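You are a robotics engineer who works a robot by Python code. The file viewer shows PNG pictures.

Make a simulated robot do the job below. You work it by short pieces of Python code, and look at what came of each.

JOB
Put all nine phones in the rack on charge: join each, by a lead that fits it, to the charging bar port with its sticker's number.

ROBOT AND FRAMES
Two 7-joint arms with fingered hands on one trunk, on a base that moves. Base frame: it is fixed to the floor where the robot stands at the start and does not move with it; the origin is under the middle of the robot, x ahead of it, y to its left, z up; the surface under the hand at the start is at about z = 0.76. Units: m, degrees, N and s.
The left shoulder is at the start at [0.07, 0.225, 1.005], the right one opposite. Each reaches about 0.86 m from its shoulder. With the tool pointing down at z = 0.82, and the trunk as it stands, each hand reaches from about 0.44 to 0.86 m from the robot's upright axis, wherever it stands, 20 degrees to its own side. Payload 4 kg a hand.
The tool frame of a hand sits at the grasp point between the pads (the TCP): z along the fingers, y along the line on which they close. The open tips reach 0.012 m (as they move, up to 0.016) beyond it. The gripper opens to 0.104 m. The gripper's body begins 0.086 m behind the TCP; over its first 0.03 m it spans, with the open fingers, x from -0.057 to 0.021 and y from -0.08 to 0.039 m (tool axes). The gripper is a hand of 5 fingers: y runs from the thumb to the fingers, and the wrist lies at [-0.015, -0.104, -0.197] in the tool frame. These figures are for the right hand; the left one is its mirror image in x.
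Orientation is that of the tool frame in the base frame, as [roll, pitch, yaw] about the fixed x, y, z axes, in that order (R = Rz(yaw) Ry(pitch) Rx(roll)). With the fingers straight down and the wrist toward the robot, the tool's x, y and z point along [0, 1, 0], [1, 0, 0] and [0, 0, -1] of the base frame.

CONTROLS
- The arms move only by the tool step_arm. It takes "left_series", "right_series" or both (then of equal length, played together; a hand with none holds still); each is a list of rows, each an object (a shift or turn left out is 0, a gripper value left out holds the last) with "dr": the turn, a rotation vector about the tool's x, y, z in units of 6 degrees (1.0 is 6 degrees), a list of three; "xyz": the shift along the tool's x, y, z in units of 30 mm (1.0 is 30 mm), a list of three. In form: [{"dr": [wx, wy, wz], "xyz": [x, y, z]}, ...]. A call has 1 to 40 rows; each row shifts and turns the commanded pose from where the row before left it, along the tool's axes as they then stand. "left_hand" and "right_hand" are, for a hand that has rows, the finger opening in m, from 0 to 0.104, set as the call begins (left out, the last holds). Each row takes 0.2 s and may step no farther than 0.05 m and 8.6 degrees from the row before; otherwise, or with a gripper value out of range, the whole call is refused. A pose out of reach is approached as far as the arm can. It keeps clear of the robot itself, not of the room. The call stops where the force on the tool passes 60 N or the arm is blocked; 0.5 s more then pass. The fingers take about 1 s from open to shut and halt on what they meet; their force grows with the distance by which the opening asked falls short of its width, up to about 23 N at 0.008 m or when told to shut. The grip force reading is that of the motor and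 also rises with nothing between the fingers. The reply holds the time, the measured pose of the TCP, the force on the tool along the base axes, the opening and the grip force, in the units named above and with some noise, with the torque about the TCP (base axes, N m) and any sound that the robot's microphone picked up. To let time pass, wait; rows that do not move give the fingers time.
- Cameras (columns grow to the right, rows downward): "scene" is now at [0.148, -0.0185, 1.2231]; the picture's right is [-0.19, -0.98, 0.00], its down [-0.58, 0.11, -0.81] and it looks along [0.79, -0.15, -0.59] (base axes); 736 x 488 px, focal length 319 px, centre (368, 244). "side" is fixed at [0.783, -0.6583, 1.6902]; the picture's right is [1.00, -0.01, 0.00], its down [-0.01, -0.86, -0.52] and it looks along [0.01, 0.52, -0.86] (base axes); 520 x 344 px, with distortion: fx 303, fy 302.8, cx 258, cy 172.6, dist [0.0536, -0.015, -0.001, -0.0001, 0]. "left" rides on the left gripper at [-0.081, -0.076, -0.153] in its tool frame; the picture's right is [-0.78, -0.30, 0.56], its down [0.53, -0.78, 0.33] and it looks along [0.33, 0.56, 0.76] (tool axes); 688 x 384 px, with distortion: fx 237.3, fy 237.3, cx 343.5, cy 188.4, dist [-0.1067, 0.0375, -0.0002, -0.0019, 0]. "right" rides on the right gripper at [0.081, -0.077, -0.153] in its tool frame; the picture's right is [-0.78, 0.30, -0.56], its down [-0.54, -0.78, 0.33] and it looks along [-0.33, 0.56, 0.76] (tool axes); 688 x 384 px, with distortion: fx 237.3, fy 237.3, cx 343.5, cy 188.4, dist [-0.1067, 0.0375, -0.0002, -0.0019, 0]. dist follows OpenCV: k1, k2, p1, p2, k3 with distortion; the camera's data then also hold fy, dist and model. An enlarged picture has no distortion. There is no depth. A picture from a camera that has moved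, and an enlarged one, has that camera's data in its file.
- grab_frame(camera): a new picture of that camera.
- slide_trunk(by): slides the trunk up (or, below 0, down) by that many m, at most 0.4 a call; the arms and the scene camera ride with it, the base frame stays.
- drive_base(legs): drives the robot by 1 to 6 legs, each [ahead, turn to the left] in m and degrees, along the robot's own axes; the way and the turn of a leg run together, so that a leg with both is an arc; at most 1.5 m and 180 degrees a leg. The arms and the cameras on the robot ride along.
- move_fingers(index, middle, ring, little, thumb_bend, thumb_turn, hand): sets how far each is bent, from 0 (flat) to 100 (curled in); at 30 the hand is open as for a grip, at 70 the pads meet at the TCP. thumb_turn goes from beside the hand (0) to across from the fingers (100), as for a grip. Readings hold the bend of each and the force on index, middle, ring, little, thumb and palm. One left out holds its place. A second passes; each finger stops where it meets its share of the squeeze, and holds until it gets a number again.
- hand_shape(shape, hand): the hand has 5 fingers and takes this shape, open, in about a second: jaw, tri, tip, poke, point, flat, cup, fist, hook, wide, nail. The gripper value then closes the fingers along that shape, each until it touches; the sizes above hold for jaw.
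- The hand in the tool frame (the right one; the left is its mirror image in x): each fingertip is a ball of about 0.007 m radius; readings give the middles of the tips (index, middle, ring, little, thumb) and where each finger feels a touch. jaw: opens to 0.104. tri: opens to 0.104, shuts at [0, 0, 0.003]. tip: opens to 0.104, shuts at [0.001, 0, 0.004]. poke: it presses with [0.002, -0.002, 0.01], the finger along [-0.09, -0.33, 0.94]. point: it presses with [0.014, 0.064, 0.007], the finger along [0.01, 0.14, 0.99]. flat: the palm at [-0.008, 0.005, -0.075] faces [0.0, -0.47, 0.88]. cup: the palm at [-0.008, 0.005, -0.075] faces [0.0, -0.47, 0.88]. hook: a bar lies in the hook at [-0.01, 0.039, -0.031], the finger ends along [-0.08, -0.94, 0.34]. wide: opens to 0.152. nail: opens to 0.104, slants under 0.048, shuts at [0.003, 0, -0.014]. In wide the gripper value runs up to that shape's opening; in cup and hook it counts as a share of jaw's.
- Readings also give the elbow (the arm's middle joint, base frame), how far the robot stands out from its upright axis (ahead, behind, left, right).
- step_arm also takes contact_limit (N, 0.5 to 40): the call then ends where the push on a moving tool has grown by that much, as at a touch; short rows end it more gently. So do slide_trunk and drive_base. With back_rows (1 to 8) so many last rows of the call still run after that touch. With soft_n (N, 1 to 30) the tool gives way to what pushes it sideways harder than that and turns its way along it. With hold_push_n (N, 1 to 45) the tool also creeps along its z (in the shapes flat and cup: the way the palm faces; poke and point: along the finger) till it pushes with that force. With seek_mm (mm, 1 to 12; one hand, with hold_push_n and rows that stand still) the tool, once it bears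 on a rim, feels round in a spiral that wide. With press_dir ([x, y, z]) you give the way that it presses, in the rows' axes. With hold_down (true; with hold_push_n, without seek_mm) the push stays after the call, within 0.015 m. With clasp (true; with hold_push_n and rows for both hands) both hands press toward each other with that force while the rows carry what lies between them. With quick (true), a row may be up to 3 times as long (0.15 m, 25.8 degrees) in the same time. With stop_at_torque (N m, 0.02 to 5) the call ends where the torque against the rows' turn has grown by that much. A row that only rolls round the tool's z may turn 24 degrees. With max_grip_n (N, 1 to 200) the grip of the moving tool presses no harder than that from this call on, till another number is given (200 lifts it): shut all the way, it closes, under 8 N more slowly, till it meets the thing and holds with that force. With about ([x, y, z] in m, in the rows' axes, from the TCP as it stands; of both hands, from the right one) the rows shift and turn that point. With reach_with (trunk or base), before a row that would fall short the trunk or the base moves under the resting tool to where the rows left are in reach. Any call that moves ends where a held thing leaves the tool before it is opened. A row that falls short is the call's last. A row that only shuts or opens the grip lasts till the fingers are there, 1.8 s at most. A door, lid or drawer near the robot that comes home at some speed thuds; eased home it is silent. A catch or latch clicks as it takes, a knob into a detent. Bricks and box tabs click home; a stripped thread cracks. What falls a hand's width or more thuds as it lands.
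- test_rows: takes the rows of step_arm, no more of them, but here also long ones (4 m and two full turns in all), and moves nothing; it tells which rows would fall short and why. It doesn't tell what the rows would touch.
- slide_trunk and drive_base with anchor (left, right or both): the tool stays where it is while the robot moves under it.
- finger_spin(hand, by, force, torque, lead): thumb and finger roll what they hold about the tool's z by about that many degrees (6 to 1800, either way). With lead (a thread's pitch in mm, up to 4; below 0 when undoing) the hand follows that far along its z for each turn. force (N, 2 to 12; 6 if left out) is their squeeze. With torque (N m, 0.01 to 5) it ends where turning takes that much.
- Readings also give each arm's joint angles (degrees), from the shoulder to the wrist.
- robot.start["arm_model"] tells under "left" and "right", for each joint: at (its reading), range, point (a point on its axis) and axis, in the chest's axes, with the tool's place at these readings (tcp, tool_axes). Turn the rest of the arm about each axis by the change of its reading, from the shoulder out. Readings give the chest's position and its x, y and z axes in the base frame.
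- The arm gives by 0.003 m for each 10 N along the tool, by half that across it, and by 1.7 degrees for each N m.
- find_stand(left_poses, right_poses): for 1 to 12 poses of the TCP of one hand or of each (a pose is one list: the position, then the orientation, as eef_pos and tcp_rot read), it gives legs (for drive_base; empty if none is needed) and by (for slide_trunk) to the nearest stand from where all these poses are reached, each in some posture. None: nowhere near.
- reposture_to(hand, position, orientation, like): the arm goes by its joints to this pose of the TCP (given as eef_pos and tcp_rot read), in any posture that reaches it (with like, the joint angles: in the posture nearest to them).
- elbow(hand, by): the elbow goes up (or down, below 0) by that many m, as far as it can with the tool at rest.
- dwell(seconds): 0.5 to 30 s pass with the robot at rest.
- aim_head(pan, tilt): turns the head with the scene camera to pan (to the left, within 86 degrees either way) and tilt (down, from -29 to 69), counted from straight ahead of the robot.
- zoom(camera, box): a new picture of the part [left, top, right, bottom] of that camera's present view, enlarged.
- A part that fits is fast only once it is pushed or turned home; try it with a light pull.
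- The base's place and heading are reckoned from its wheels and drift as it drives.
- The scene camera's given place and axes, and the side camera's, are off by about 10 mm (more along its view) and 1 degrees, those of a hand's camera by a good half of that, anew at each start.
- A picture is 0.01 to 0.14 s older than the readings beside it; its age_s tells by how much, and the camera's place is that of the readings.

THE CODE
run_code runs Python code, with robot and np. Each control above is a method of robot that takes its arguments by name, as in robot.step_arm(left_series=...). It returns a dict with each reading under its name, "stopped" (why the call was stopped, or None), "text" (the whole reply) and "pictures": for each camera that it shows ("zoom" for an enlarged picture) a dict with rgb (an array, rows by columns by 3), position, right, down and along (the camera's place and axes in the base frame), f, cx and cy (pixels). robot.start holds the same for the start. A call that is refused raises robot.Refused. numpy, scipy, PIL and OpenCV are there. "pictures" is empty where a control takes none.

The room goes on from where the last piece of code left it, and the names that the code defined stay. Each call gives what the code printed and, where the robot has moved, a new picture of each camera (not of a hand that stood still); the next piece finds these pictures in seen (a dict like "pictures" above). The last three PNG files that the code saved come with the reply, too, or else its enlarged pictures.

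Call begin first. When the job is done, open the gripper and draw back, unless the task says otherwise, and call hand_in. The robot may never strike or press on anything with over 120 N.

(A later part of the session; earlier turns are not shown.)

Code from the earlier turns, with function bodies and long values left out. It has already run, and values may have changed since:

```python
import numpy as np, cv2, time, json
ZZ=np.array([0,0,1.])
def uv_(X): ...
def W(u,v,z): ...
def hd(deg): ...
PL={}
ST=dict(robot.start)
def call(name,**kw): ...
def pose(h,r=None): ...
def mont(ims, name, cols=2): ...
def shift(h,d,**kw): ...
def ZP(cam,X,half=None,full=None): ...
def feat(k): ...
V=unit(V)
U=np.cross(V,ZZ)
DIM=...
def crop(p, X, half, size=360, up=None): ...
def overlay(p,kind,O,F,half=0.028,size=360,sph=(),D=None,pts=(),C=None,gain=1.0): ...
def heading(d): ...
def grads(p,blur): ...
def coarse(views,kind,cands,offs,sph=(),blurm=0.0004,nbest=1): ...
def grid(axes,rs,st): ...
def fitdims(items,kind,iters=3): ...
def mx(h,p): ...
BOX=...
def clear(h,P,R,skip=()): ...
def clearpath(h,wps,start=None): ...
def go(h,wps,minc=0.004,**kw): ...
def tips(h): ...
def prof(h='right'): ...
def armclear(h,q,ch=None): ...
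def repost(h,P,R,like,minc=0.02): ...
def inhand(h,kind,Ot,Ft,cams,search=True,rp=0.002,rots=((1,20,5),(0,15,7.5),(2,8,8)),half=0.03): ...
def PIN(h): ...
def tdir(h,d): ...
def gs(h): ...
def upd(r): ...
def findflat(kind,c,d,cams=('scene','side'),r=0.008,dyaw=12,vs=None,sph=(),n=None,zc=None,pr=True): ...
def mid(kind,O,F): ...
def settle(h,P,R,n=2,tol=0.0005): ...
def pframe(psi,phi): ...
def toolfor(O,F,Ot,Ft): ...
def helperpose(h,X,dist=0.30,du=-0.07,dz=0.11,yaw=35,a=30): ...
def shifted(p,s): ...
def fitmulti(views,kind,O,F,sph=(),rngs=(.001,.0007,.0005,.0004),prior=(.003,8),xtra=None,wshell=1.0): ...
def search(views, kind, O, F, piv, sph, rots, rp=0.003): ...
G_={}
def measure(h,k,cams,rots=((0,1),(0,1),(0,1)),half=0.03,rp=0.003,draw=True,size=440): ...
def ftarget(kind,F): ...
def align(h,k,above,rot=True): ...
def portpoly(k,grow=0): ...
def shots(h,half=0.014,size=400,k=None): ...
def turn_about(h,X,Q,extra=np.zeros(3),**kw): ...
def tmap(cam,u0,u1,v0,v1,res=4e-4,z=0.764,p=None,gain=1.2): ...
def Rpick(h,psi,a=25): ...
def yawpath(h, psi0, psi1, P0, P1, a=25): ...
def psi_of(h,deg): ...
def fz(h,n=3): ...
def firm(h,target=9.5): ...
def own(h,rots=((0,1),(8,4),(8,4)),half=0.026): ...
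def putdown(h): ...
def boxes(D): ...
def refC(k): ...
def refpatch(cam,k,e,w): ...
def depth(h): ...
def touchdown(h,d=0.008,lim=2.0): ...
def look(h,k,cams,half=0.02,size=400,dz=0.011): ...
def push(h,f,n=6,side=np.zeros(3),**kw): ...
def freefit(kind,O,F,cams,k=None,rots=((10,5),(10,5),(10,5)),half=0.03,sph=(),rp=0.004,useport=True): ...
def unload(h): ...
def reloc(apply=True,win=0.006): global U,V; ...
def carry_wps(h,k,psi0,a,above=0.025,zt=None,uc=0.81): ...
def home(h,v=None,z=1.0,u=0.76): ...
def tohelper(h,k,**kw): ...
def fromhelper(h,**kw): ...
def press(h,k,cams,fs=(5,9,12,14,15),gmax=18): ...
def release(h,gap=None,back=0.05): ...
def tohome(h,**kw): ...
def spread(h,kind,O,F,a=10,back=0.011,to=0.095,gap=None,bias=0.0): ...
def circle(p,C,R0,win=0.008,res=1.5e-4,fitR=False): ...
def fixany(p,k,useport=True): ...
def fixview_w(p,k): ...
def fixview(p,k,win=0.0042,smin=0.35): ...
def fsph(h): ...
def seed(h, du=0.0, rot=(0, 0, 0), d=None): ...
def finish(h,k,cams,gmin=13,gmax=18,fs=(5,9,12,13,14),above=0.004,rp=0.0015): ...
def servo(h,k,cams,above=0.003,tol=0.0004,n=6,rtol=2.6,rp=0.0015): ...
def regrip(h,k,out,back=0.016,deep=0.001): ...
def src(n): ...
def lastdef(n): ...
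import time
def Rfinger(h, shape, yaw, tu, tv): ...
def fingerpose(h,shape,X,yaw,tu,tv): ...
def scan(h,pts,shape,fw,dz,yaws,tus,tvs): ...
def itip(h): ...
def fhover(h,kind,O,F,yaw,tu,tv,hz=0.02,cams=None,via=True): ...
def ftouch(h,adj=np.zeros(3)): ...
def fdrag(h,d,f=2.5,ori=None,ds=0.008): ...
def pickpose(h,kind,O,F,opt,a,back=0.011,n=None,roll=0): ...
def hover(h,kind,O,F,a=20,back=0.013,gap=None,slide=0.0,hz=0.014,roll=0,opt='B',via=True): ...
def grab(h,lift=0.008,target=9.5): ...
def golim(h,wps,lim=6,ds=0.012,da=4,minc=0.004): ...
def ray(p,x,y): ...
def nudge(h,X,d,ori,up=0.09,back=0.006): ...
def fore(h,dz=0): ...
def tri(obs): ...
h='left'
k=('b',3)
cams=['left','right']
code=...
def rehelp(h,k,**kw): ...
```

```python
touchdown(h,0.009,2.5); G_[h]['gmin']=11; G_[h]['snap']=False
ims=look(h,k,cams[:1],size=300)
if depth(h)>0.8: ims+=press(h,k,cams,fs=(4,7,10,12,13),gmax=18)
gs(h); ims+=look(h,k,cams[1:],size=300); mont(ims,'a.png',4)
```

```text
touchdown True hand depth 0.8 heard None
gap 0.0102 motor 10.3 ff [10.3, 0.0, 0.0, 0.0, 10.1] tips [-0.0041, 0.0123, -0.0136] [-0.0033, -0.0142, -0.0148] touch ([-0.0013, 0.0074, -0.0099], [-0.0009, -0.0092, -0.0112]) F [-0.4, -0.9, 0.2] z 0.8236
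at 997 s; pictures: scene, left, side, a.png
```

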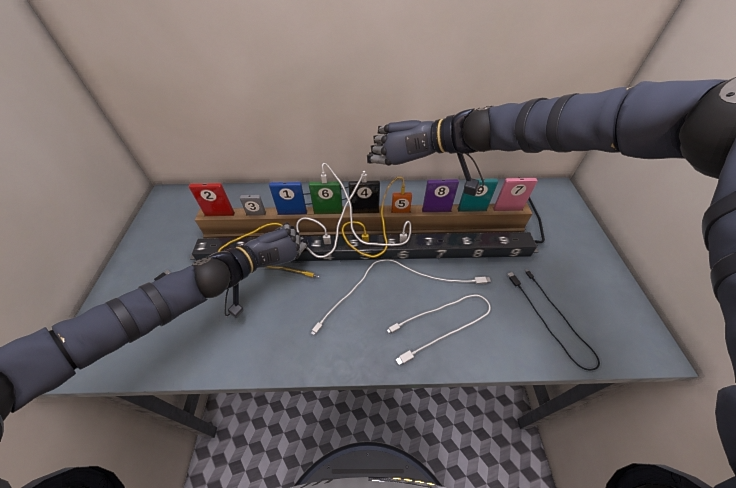

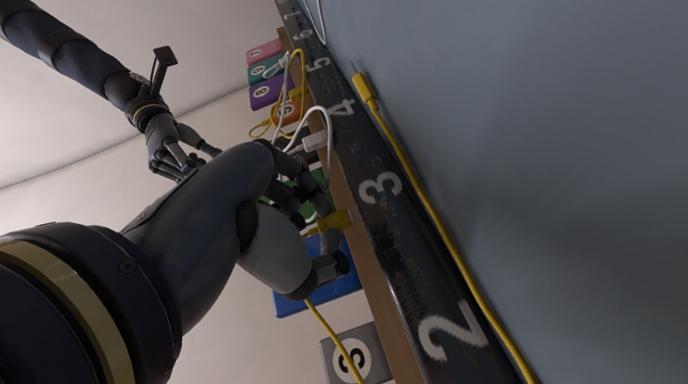

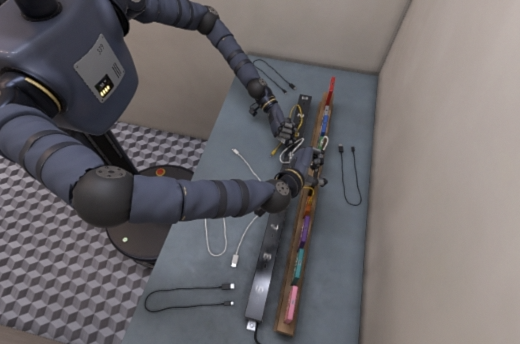

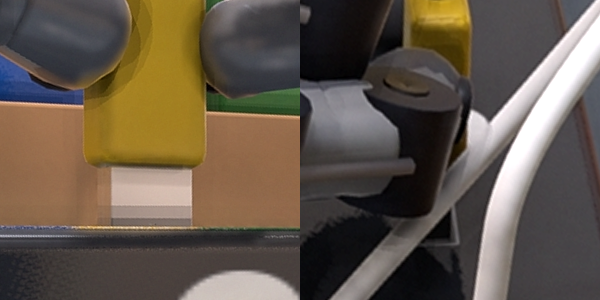

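```python
r=push(h,4,n=7,grip=0.0,max_grip_n=11.0)
ims=look(h,k,cams,size=300)
if depth(h)>2.5: ims+=press(h,k,cams,fs=(7,10,12,13),gmax=18)
gs(h); mont(ims,'a.png',4)
```

```text
push 4 hand depth 3.4 F [-0.2 -0.7  2.9] gap 0.0097 grip 11.2 heard None
push 7 hand depth 4.9 F [-0.4 -1.   4.8] gap 0.0092 grip 13.2 heard None
push 10 hand depth 8.6 F [-0.6 -1.9  8.6] gap 0.0086 grip 17.9 heard None
push 12 hand depth 8.0 F [-1.2 -1.2 10.9] gap 0.0086 grip 17.9 heard None
push 13 hand depth 10.3 F [-1.3  0.5 13.1] gap 0.0086 grip 17.8 heard None
gap 0.0086 motor 17.8 ff [16.1, 0.0, 0.0, 0.1, 19.0] tips [-0.0051, 0.0119, -0.0127] [0.0013, -0.0128, -0.016] touch ([-0.0025, 0.0079, -0.01], [-0.0017, -0.0092, -0.0114]) F [-1.1, 1.9, 13.5] z 0.8141
at 1011 s; pictures: scene, left, side, a.png
```

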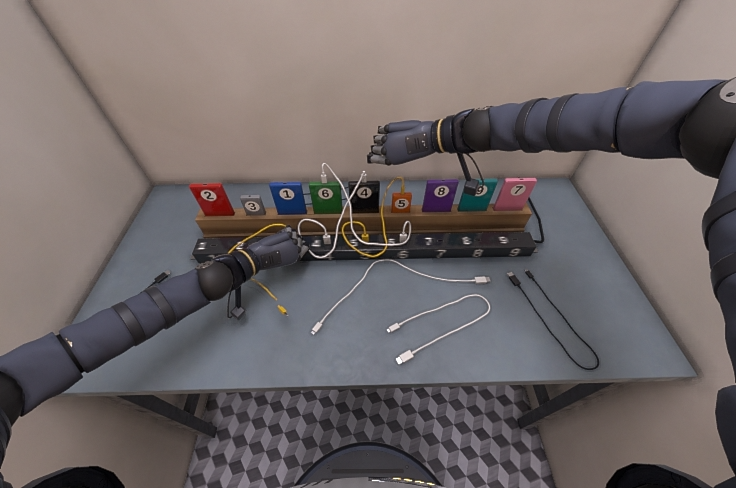

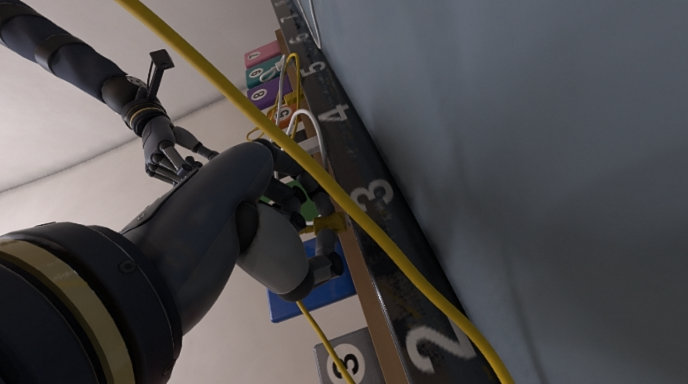

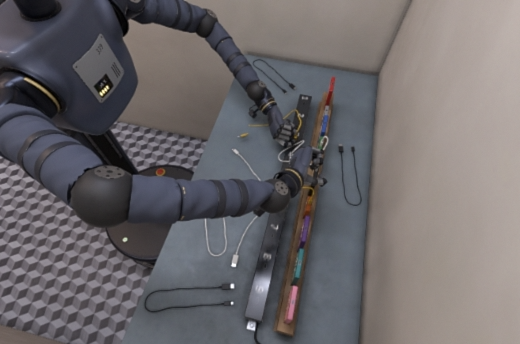

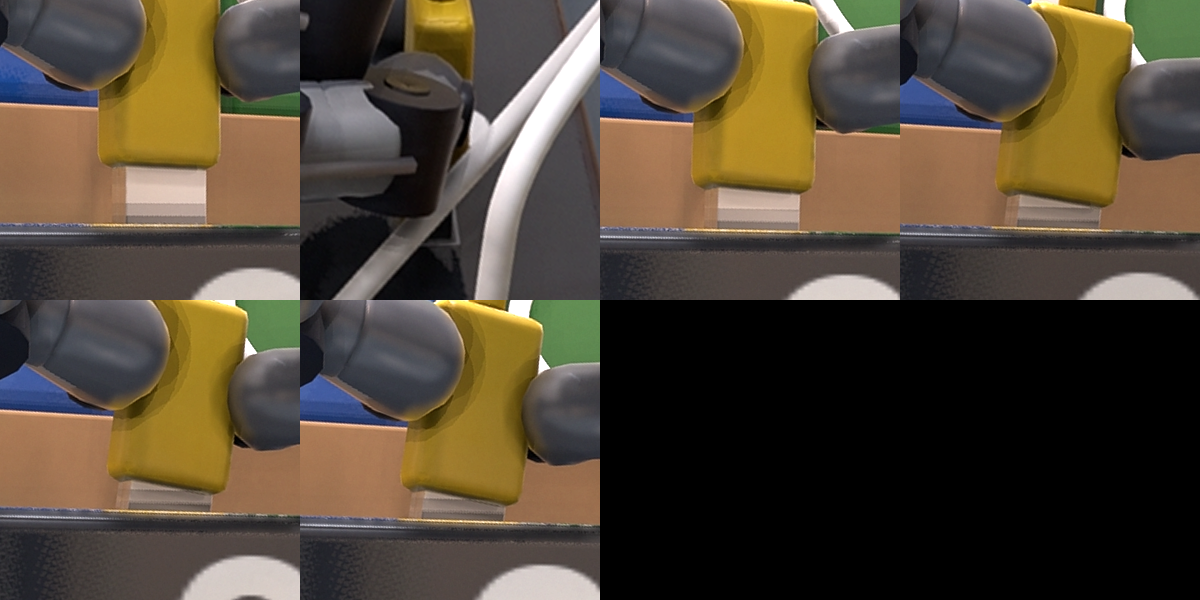

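```python
ims=regrip(h,k,0.0035,back=0.018,deep=0.0005)
mont(ims,'a.png',3)
```

```text
unloaded [ 0.2 -1.2  2.6]
regrip ('ref', 0.91, [-0.5, -0.9, 0.2]) [7.  3.  0.1]
regrip ('ref', 0.91, [-0.3, -0.6, -0.7]) [-0.4  0.1  1.1]
gap 0.0128 motor 6.6 ff [4.7, 0.1, 0.0, 0.1, 4.3] tips [-0.0028, 0.0137, -0.0135] [-0.0031, -0.0128, -0.0163] touch ([-0.0027, 0.0093, -0.0147], [-0.0021, -0.0076, -0.0152]) F [0.2, -0.4, 0.2] z 0.8164
at 1027 s; pictures: scene, left, side, a.png
```

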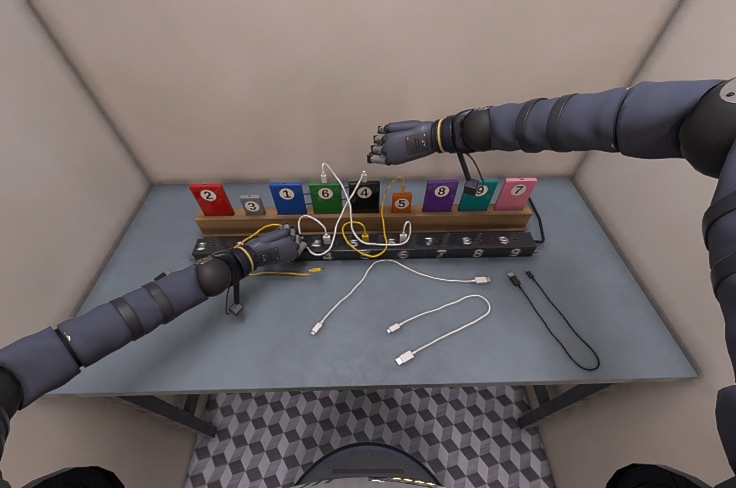

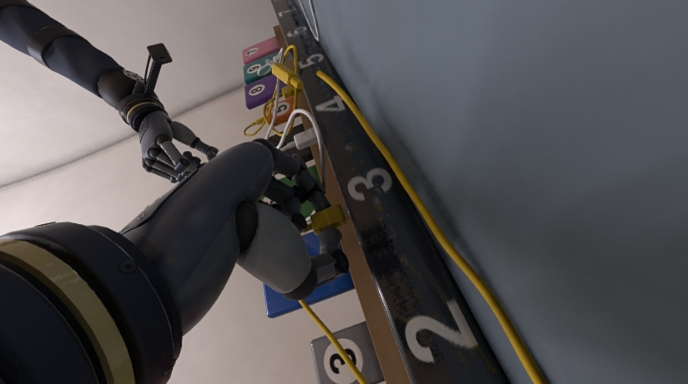

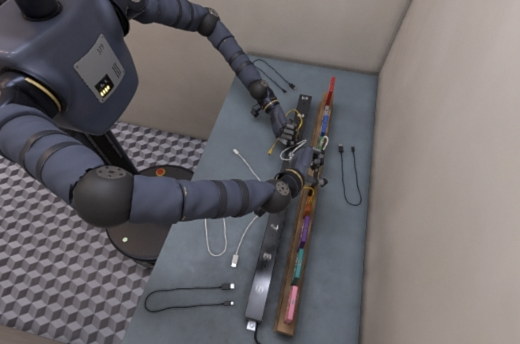

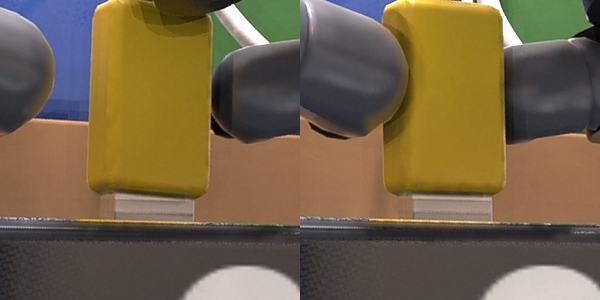

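```python
G_[h]['gmin']=12
ims=press(h,k,cams,fs=(7,11,13,14),gmax=19)
gs(h)
for i in range(4):
    X=W(0.79,0.2,0.77); ims.append(crop(ZP('scene',X,0.12),X,0.12,300)['rgb']); time.sleep(0.2)
mont(ims,'a.png',4)
```

```text
push 7 hand depth 7.7 F [ 0.7 -0.8  5.2] gap 0.0119 grip 13.2 heard None
push 11 hand depth 9.4 F [ 0.4 -1.3  9.7] gap 0.0115 grip 18.9 heard None
push 13 hand depth 10.3 F [ 0.4 -1.3 12. ] gap 0.0115 grip 19.1 heard None
push 14 hand depth 12.3 F [ 0.3 -0.4 13.7] gap 0.0115 grip 19.2 heard None
gap 0.0115 motor 19.2 ff [15.5, 0.0, 0.0, 0.0, 16.6] tips [-0.0028, 0.0137, -0.0135] [0.0018, -0.0111, -0.0172] touch ([-0.0033, 0.0091, -0.0138], [0.0002, -0.0068, -0.0165]) F [1.0, -1.1, 14.2] z 0.8096
at 1041 s; pictures: scene, left, side, a.png
```

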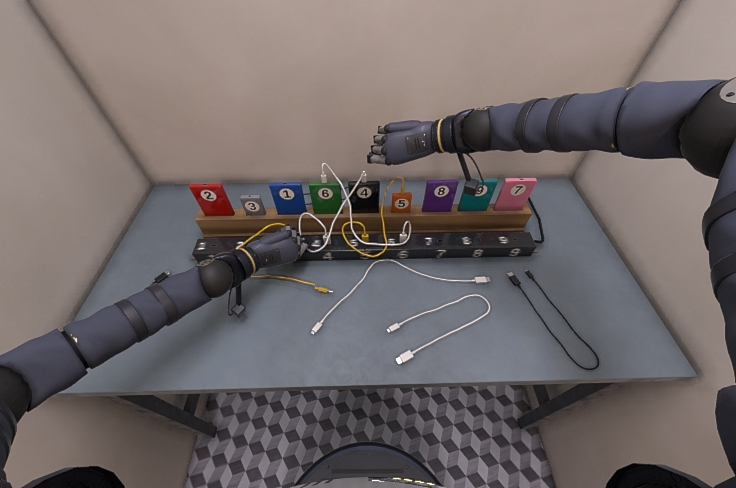

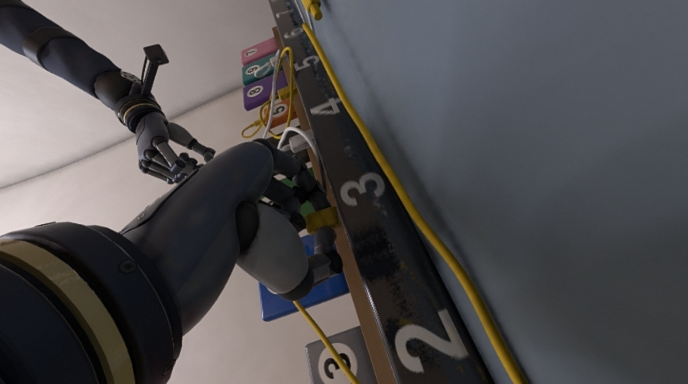

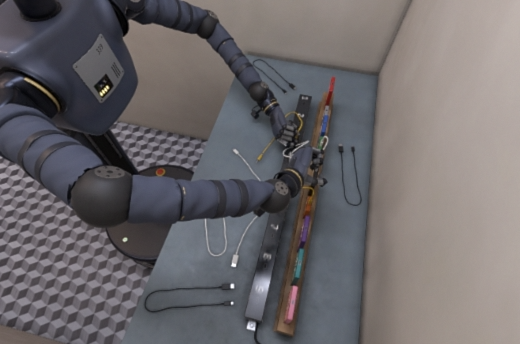

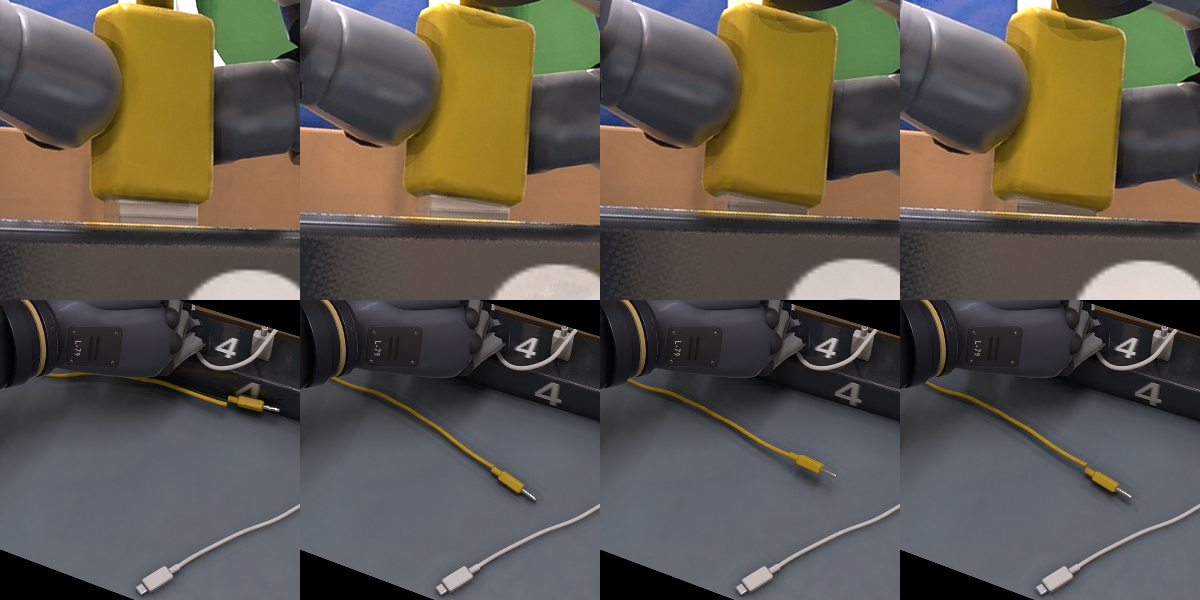

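```python
ims=[]
for i in range(2):
    r=push(h,13,n=7,side=V*0.0014); ims+=look(h,k,[h],size=300)
    if r.get('heard')=='snap': break
gs(h); mont(ims,'a.png',4)
```

```text
push 13 hand depth 11.1 F [ 0.2 -1.9 12.7] gap 0.0115 grip 19.5 heard None
push 13 hand depth 13.5 F [ 0.5 -2.8 11.7] gap 0.0115 grip 19.7 heard snap
gap 0.0115 motor 19.7 ff [16.8, 0.0, 0.1, 0.0, 15.9] tips [-0.0028, 0.0137, -0.0135] [-0.0005, -0.0108, -0.0166] touch ([-0.0028, 0.0091, -0.0146], [-0.0001, -0.0068, -0.0159]) F [-0.6, -1.4, 14.3] z 0.8084
at 1048 s; pictures: scene, side, a.png
```

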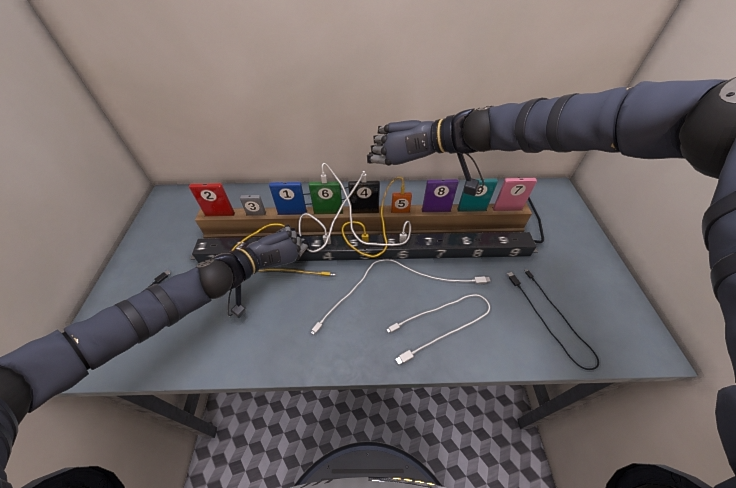

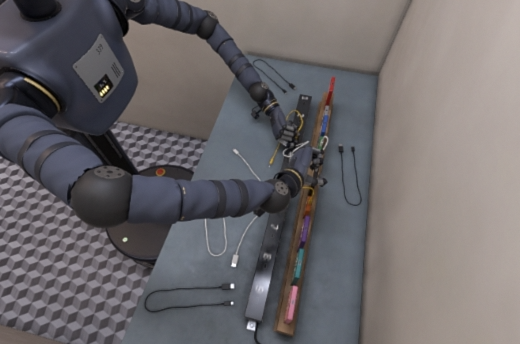

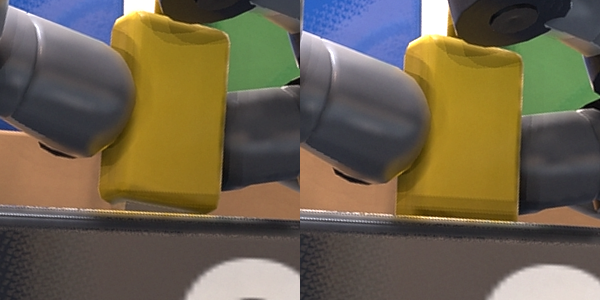

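```python
code='''
def press(h,k,cams,fs=(5,9,12,14,15),gmax=18,th=0.0008):
    g=G_[h]; ims=[]; gap0=ST[h+'_finger_gap']; side=np.zeros(3); ls=DIM[g['kind']]['ls']*1000; g['snap']=False; TH=V*(1 if h=='left' else -1); tot=0
    for f in fs:
        if f>=9 and tot<0.0024: side=side+TH*th; tot+=th
        r=push(h,f,n=7,side=side,grip=0.0,max_grip_n=float(min(gmax,max(g.get('gmin',13),f*1.9))))
        F=np.array(r[h+'_mean force']); fu=F@U; side=U*np.clip(fu*0.0004,-0.001,0.001) if abs(fu)>0.7 else np.zeros(3)
        ims+=look(h,k,cams[:1],size=300)
        if r.get('heard')=='snap': g['snap']=True; break
        if r[h+'_finger_gap']<gap0-0.0018 or depth(h)>ls+7: print('SLIPPING'); break
    return ims
'''
open('lib42.py','a').write(code); exec(code)
release(h)
tohome('left',v=0.42,z=1.0)
fromhelper('right',v=-0.2,z=1.03)
ims=[]
for i in range(6):
    X=W(0.80,0.25,0.78); ims.append(crop(ZP('scene',X,0.18),X,0.18,400)['rgb']); time.sleep(0.15)
mont(ims,'a.png',3)
```

```text
unloaded [ 0.5 -2.8  2.8]
at 1070 s; pictures: scene, right, left, side, a.png
```

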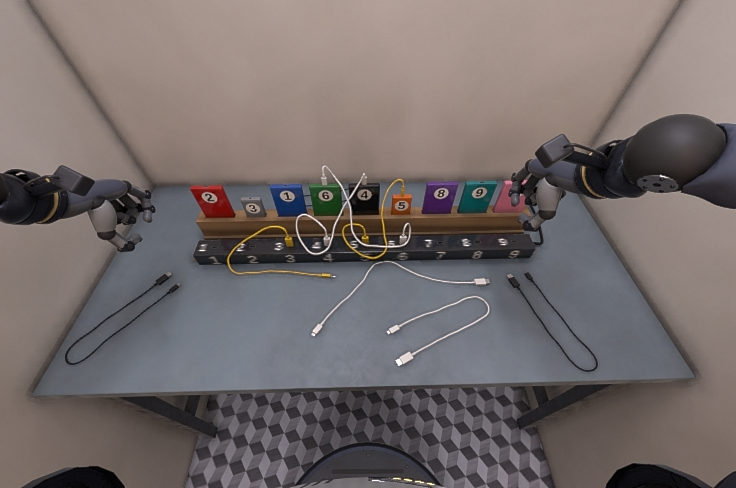

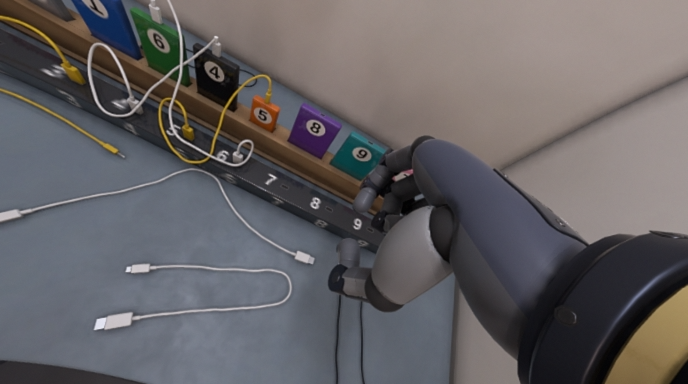

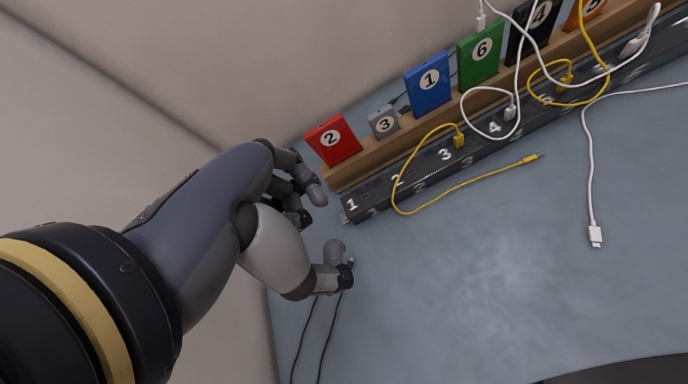

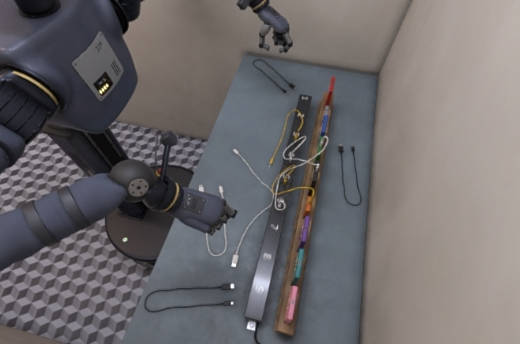

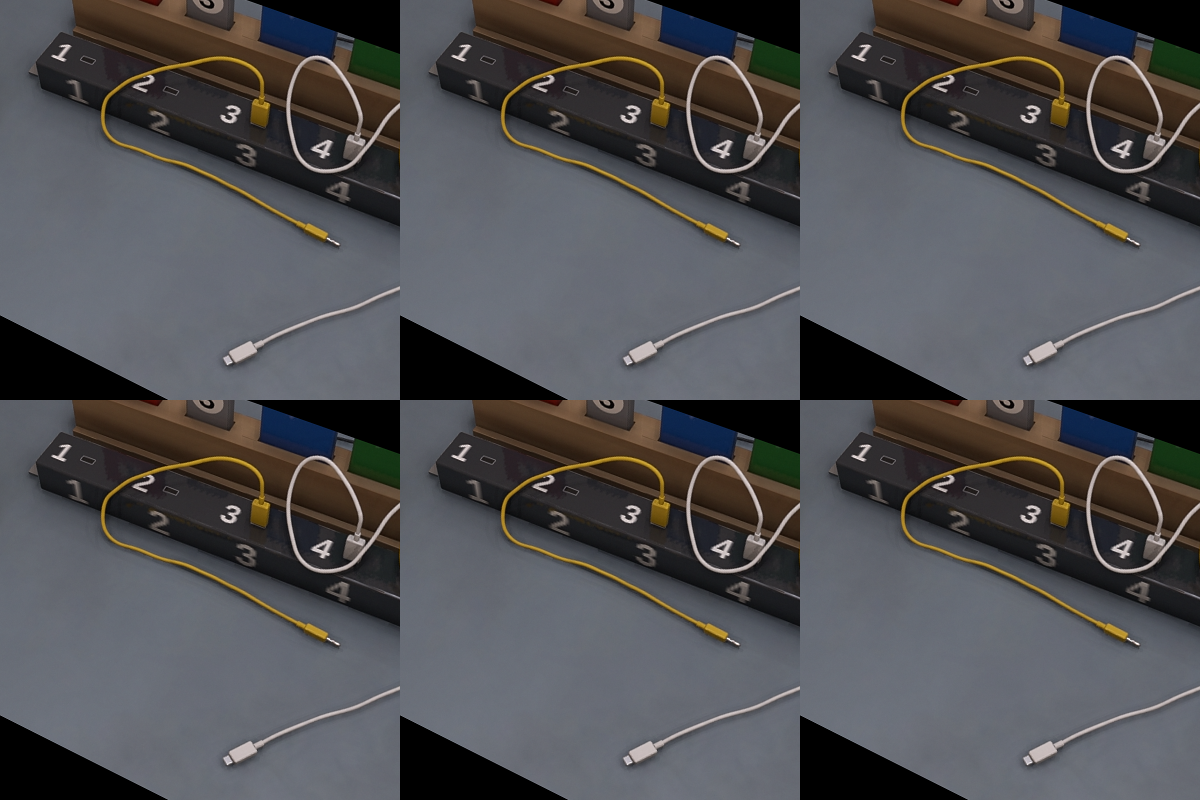

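```python
h='left'
OR,FR,vs=findflat('R',W(0.818,0.135,0),hd(-98),cams=['scene'],r=0.012,dyaw=16); ims=[overlay(vs[0],'R',OR,FR,0.05,350)]
m=mid('R',OR,FR); X=m+U*0.02
ori=(-25,8,0)
print(clear(h,*fingerpose(h,'point',W(*uv_(X)[:2],0.7695),*ori)))
call('hand_shape',shape='point',hand=h)
go(h,[fingerpose(h,'point',W(0.80,0.2,0.93),*ori),fingerpose(h,'point',W(0.80,0.14,0.82),*ori)])
OR,FR,vs=findflat('R',m,FR[:,0],cams=[h],r=0.006,dyaw=8); ims+=[overlay(vs[0],'R',OR,FR,0.05,350)]
mont(ims,'a.png',2)
```

```text
R score 0.61 mid [0.8239 0.1458 0.7633] hd -99.8 [(143, 0.55)]
(0.0282, 'pip_r', 'bar')
R score 0.63 mid [0.8238 0.1445 0.7633] hd -96.5 [(141, 0.94)]
at 1074 s; pictures: scene, left, side, a.png
```

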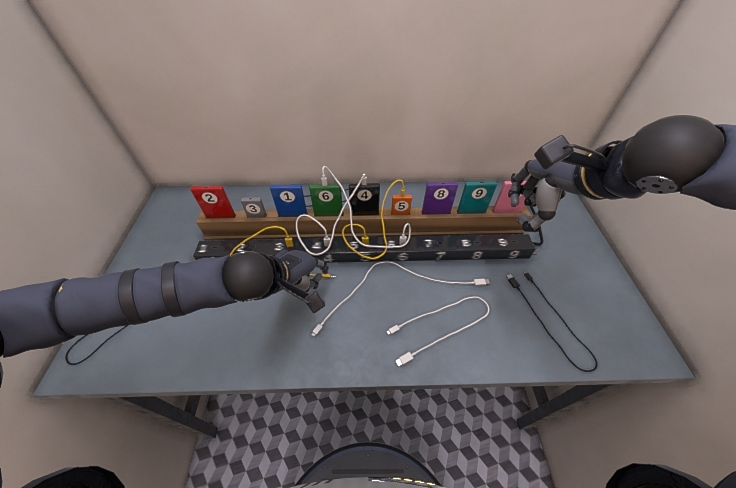

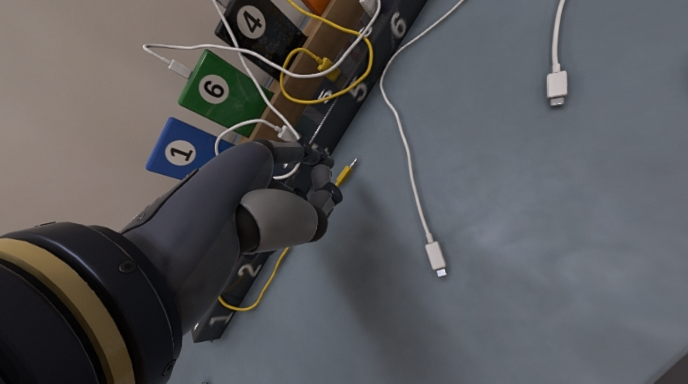

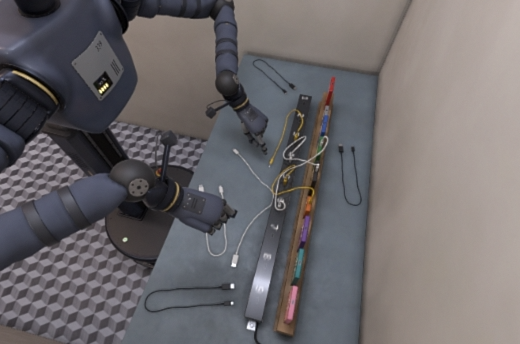

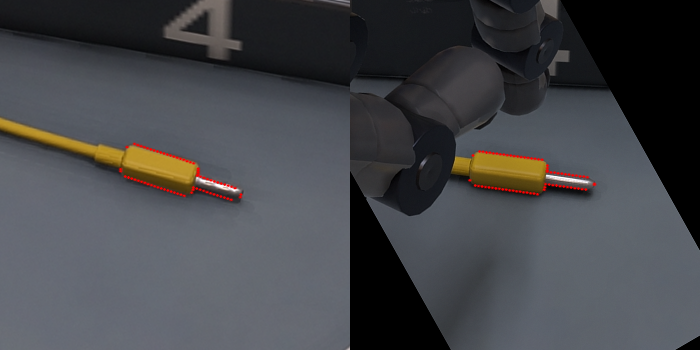

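```python
ims=nudge(h,mid('R',OR,FR)+U*0.02,-U*0.045,ori,up=0.06)
OR,FR,vs=findflat('R',W(0.788,0.15,0),hd(-112),cams=[h],r=0.014,dyaw=24); ims+=[overlay(vs[0],'R',OR,FR,0.05,350)]
mont(ims,'a.png',2)
```

```text
armclear ((0.0325, 'pip_m', 'bar'), array([0.7923, 0.1826, 0.782 ])) elbow [0.5588 0.4931 1.0615]
down True [0.8443 0.1447 0.7651] [1.0, 0.0, 0.0, 0.0, 0.0, 0.0]
pushed None [0.7989 0.1467 0.7654]
R score 0.23 mid [0.8021 0.1534 0.7633] hd -86.6 [(139, 0.29)]
at 1087 s; pictures: scene, left, side, a.png
```

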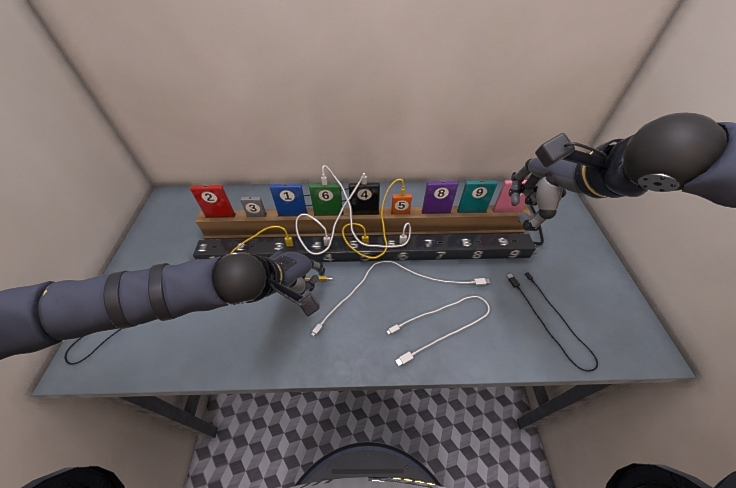

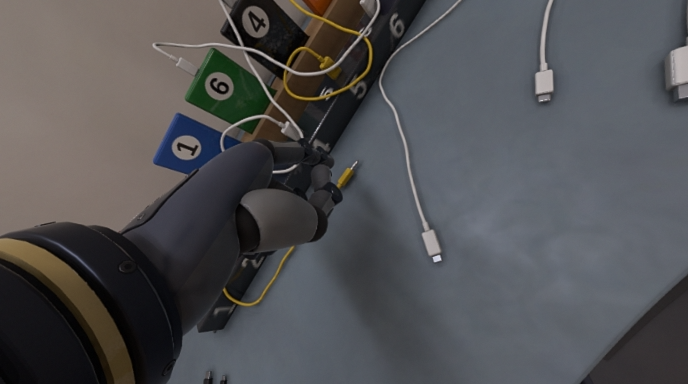

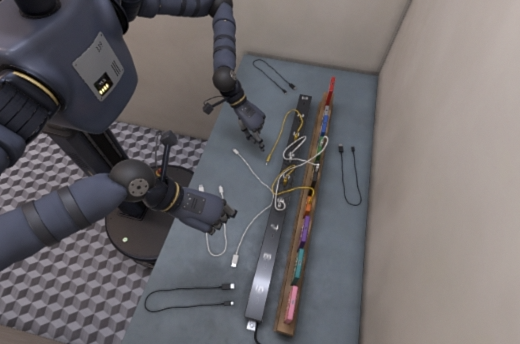

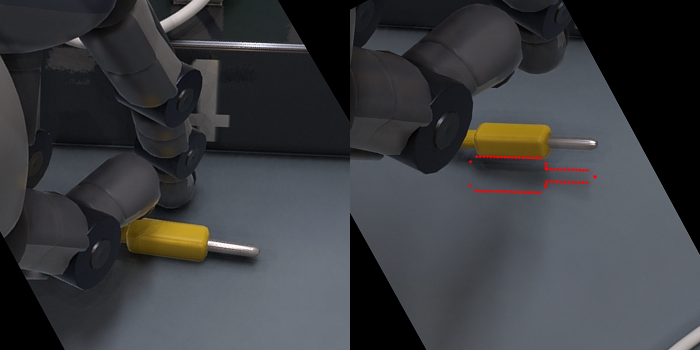

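```python
OR,FR,vs=findflat('R',W(0.815,0.148,0),hd(-96),cams=[h],r=0.008,dyaw=12)
shift(h,ZZ*0.04-U*0.04)
call('hand_shape',shape='nail',hand=h)
print(clear(h,*pickpose(h,'R',OR,FR,'B',10,0.012)))
ims=hover(h,'R',OR,FR,a=10,back=0.012,gap=0.0157)
mont(ims,'a.png',2)
```

```text
R score 0.19 mid [0.8067 0.1555 0.7633] hd -106.2 [(144, 0.26)]
(0.0123, 'pip_r', 'bar')
R score 0.16 mid [0.8009 0.1597 0.7633] hd -109.8 [(85, 0.38)]
at 1095 s; pictures: scene, left, side, a.png
```

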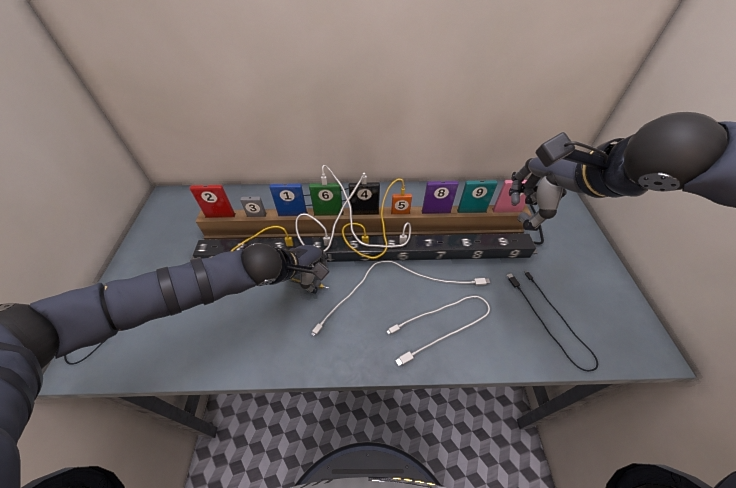

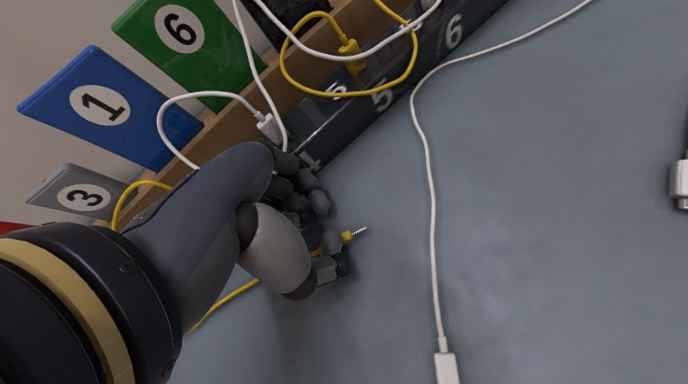

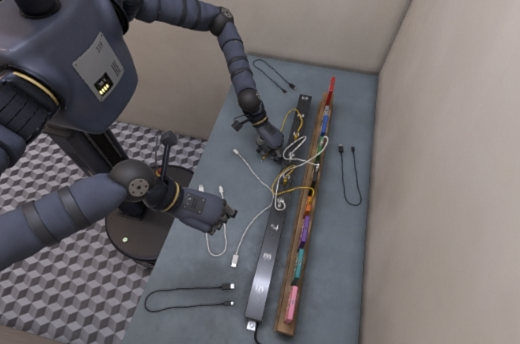

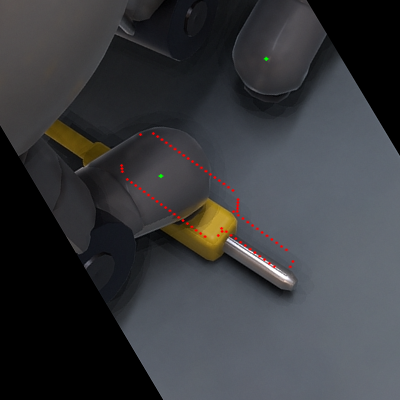

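```python
shift(h,ZZ*0.02-U*0.012)
ims=[]
for i in range(4):
    OR,FR,vs=findflat('R',W(0.797,0.157,0),hd(-108),cams=[h],r=0.014,dyaw=16,sph=fsph(h)); ims+=[overlay(vs[0],'R',OR,FR,0.04,300)]; time.sleep(0.3)
mont(ims,'a.png',4)
```

```text
R score 0.61 mid [0.7952 0.1595 0.7633] hd -110.1 [(99, 0.88)]
R score 0.61 mid [0.7952 0.1595 0.7633] hd -110.1 [(99, 0.85)]
R score 0.61 mid [0.7953 0.1595 0.7633] hd -110.1 [(99, 0.89)]
R score 0.61 mid [0.7953 0.1596 0.7633] hd -110.1 [(99, 0.83)]
at 1095 s; pictures: scene, left, side, a.png
```

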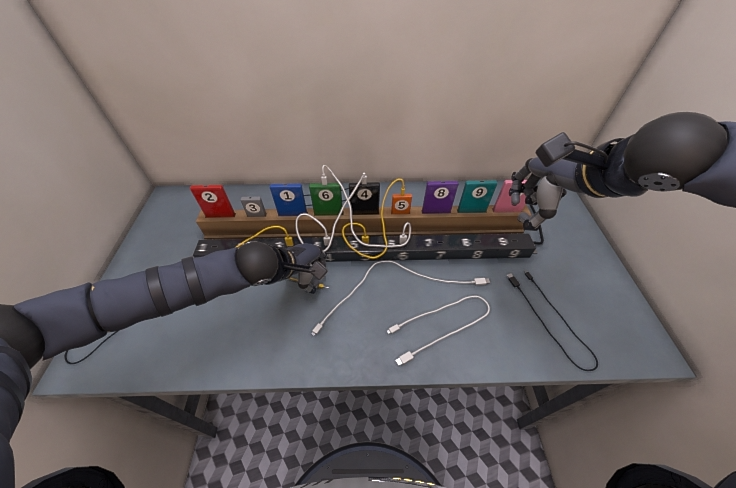

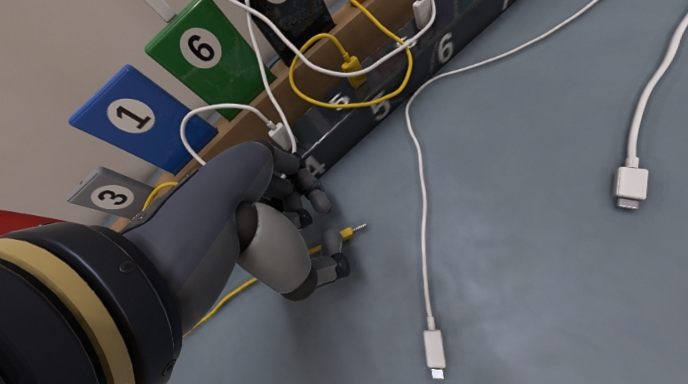

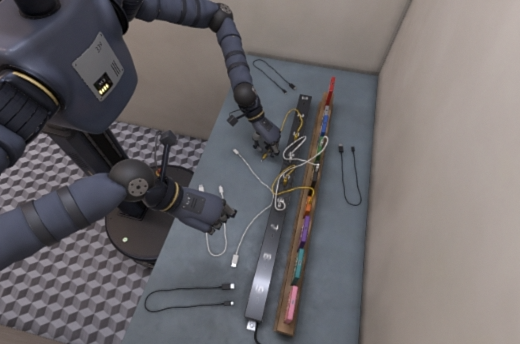

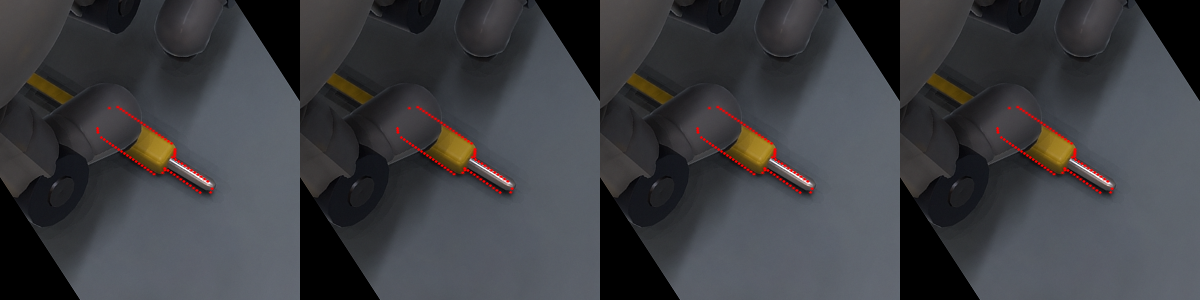

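```python
G_[h].update(Ow=OR,Fw=FR)
P,R=pickpose(h,'R',OR,FR,'B',10,0.012); go(h,[(P+ZZ*0.014,R)],ds=0.01)
ims=grab(h,target=6)
if len(ims)>1:
    go(h,[(W(0.74,0.16,0.80),Rpick(h,-130,10)),(W(0.64,0.14,0.81),Rpick(h,-155,10)),(W(0.57,0.10,0.81),Rpick(h,-160,10))],ds=0.012,da=4); gs(h); ims+=own(h)
mont(ims,'a.png',3)
```

```text
touch True tip z [0.7662 0.7672] [0.0, 0.1, 0.1, 0.0, 0.6, 0.0] F [0.0, -0.1, 0.5]
gap 0.0057 motor 4.8 ff [5.5, 0.0, 0.0, 0.1, 4.8] tips [-0.0041, 0.0081, -0.0134] [-0.0035, -0.0102, -0.015] touch ([-0.0021, 0.0056, -0.0127], [-0.0017, -0.0068, -0.0114]) F [0.0, 0.5, 3.3] z 0.7528
gap 0.005 motor 4.5 ff [3.2, 0.0, 0.0, 0.1, 3.3] tips [-0.0041, 0.0081, -0.0134] [-0.0035, -0.0102, -0.015] touch ([-0.0033, 0.0034, -0.0145], [-0.003, -0.0056, -0.0137]) F [-0.2, 0.7, 0.2] z 0.7592
max_grip 6.7 gap 0.0039 motor 7.1 ff [5.2, 0.0, 0.0, 0.0, 5.1] tips [-0.0041, 0.0081, -0.0134] [-0.0035, -0.0102, -0.015] touch ([-0.0034, 0.0034, -0.0131], [-0.002, -0.005, -0.0127]) F [0.3, 0.0, 0.1] z 0.7591
own [(96, 0.99)] pinch [-11.4   1.    4.1] tilt a 13.7 skew 0.4 roll 0.1
gap 0.004 motor 6.5 ff [5.5, 0.1, 0.1, 0.1, 5.7] tips [-0.0037, 0.0063, -0.0145] [-0.004, -0.0112, -0.0158] touch ([-0.0036, 0.003, -0.0145], [-0.0033, -0.0052, -0.0145]) F [-0.1, 0.5, -1.0] z 0.8094
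own [(89, 0.46)] pinch [-11.3   1.9   2.9] tilt a 15.7 skew 3.8 roll -0.2
at 1109 s; pictures: scene, left, side, a.png
```

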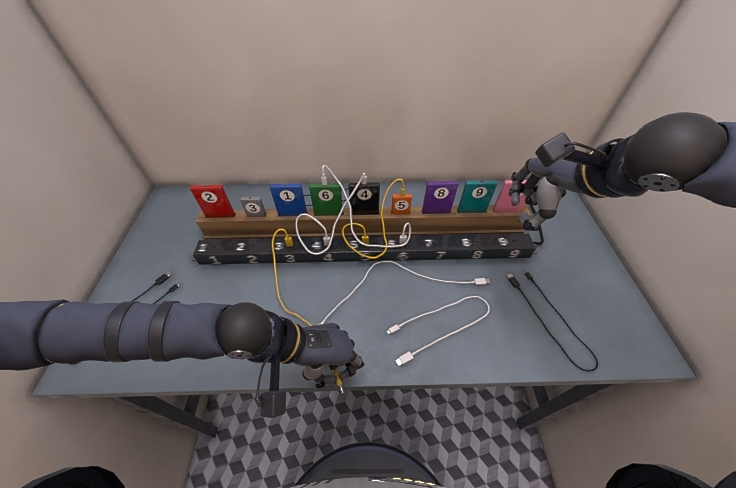

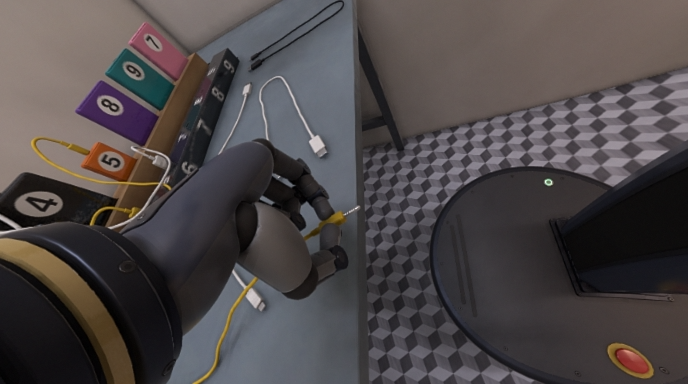

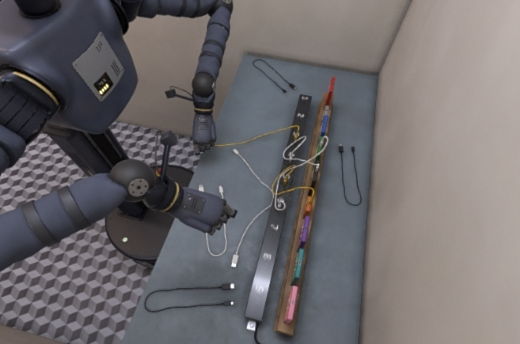

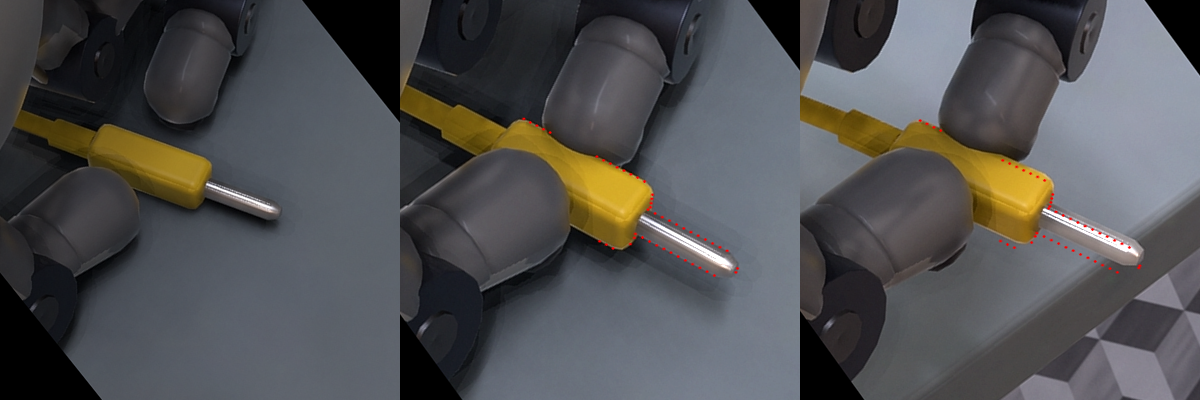

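```python
go(h,[(W(0.60,0.19,0.80),Rpick(h,-165,10)),(W(0.622,0.215,0.768),Rpick(h,-165,10))],ds=0.01,da=4)
ims=putdown(h); PL['yLR']=('R',G_[h]['Ow'],G_[h]['Fw'])
shift(h,ZZ*0.07)
go(h,[(W(0.70,0.0,0.93),Rpick(h,-120,15))])
mont([tmap('side',0.58,1.0,-0.35,0.65,res=9e-4)],'a.png',1)
```

```text
R score 0.07 mid [0.6264 0.2222 0.7633] hd -154.5 [(84, 0.02)]
at 1122 s; pictures: scene, left, side, a.png
```

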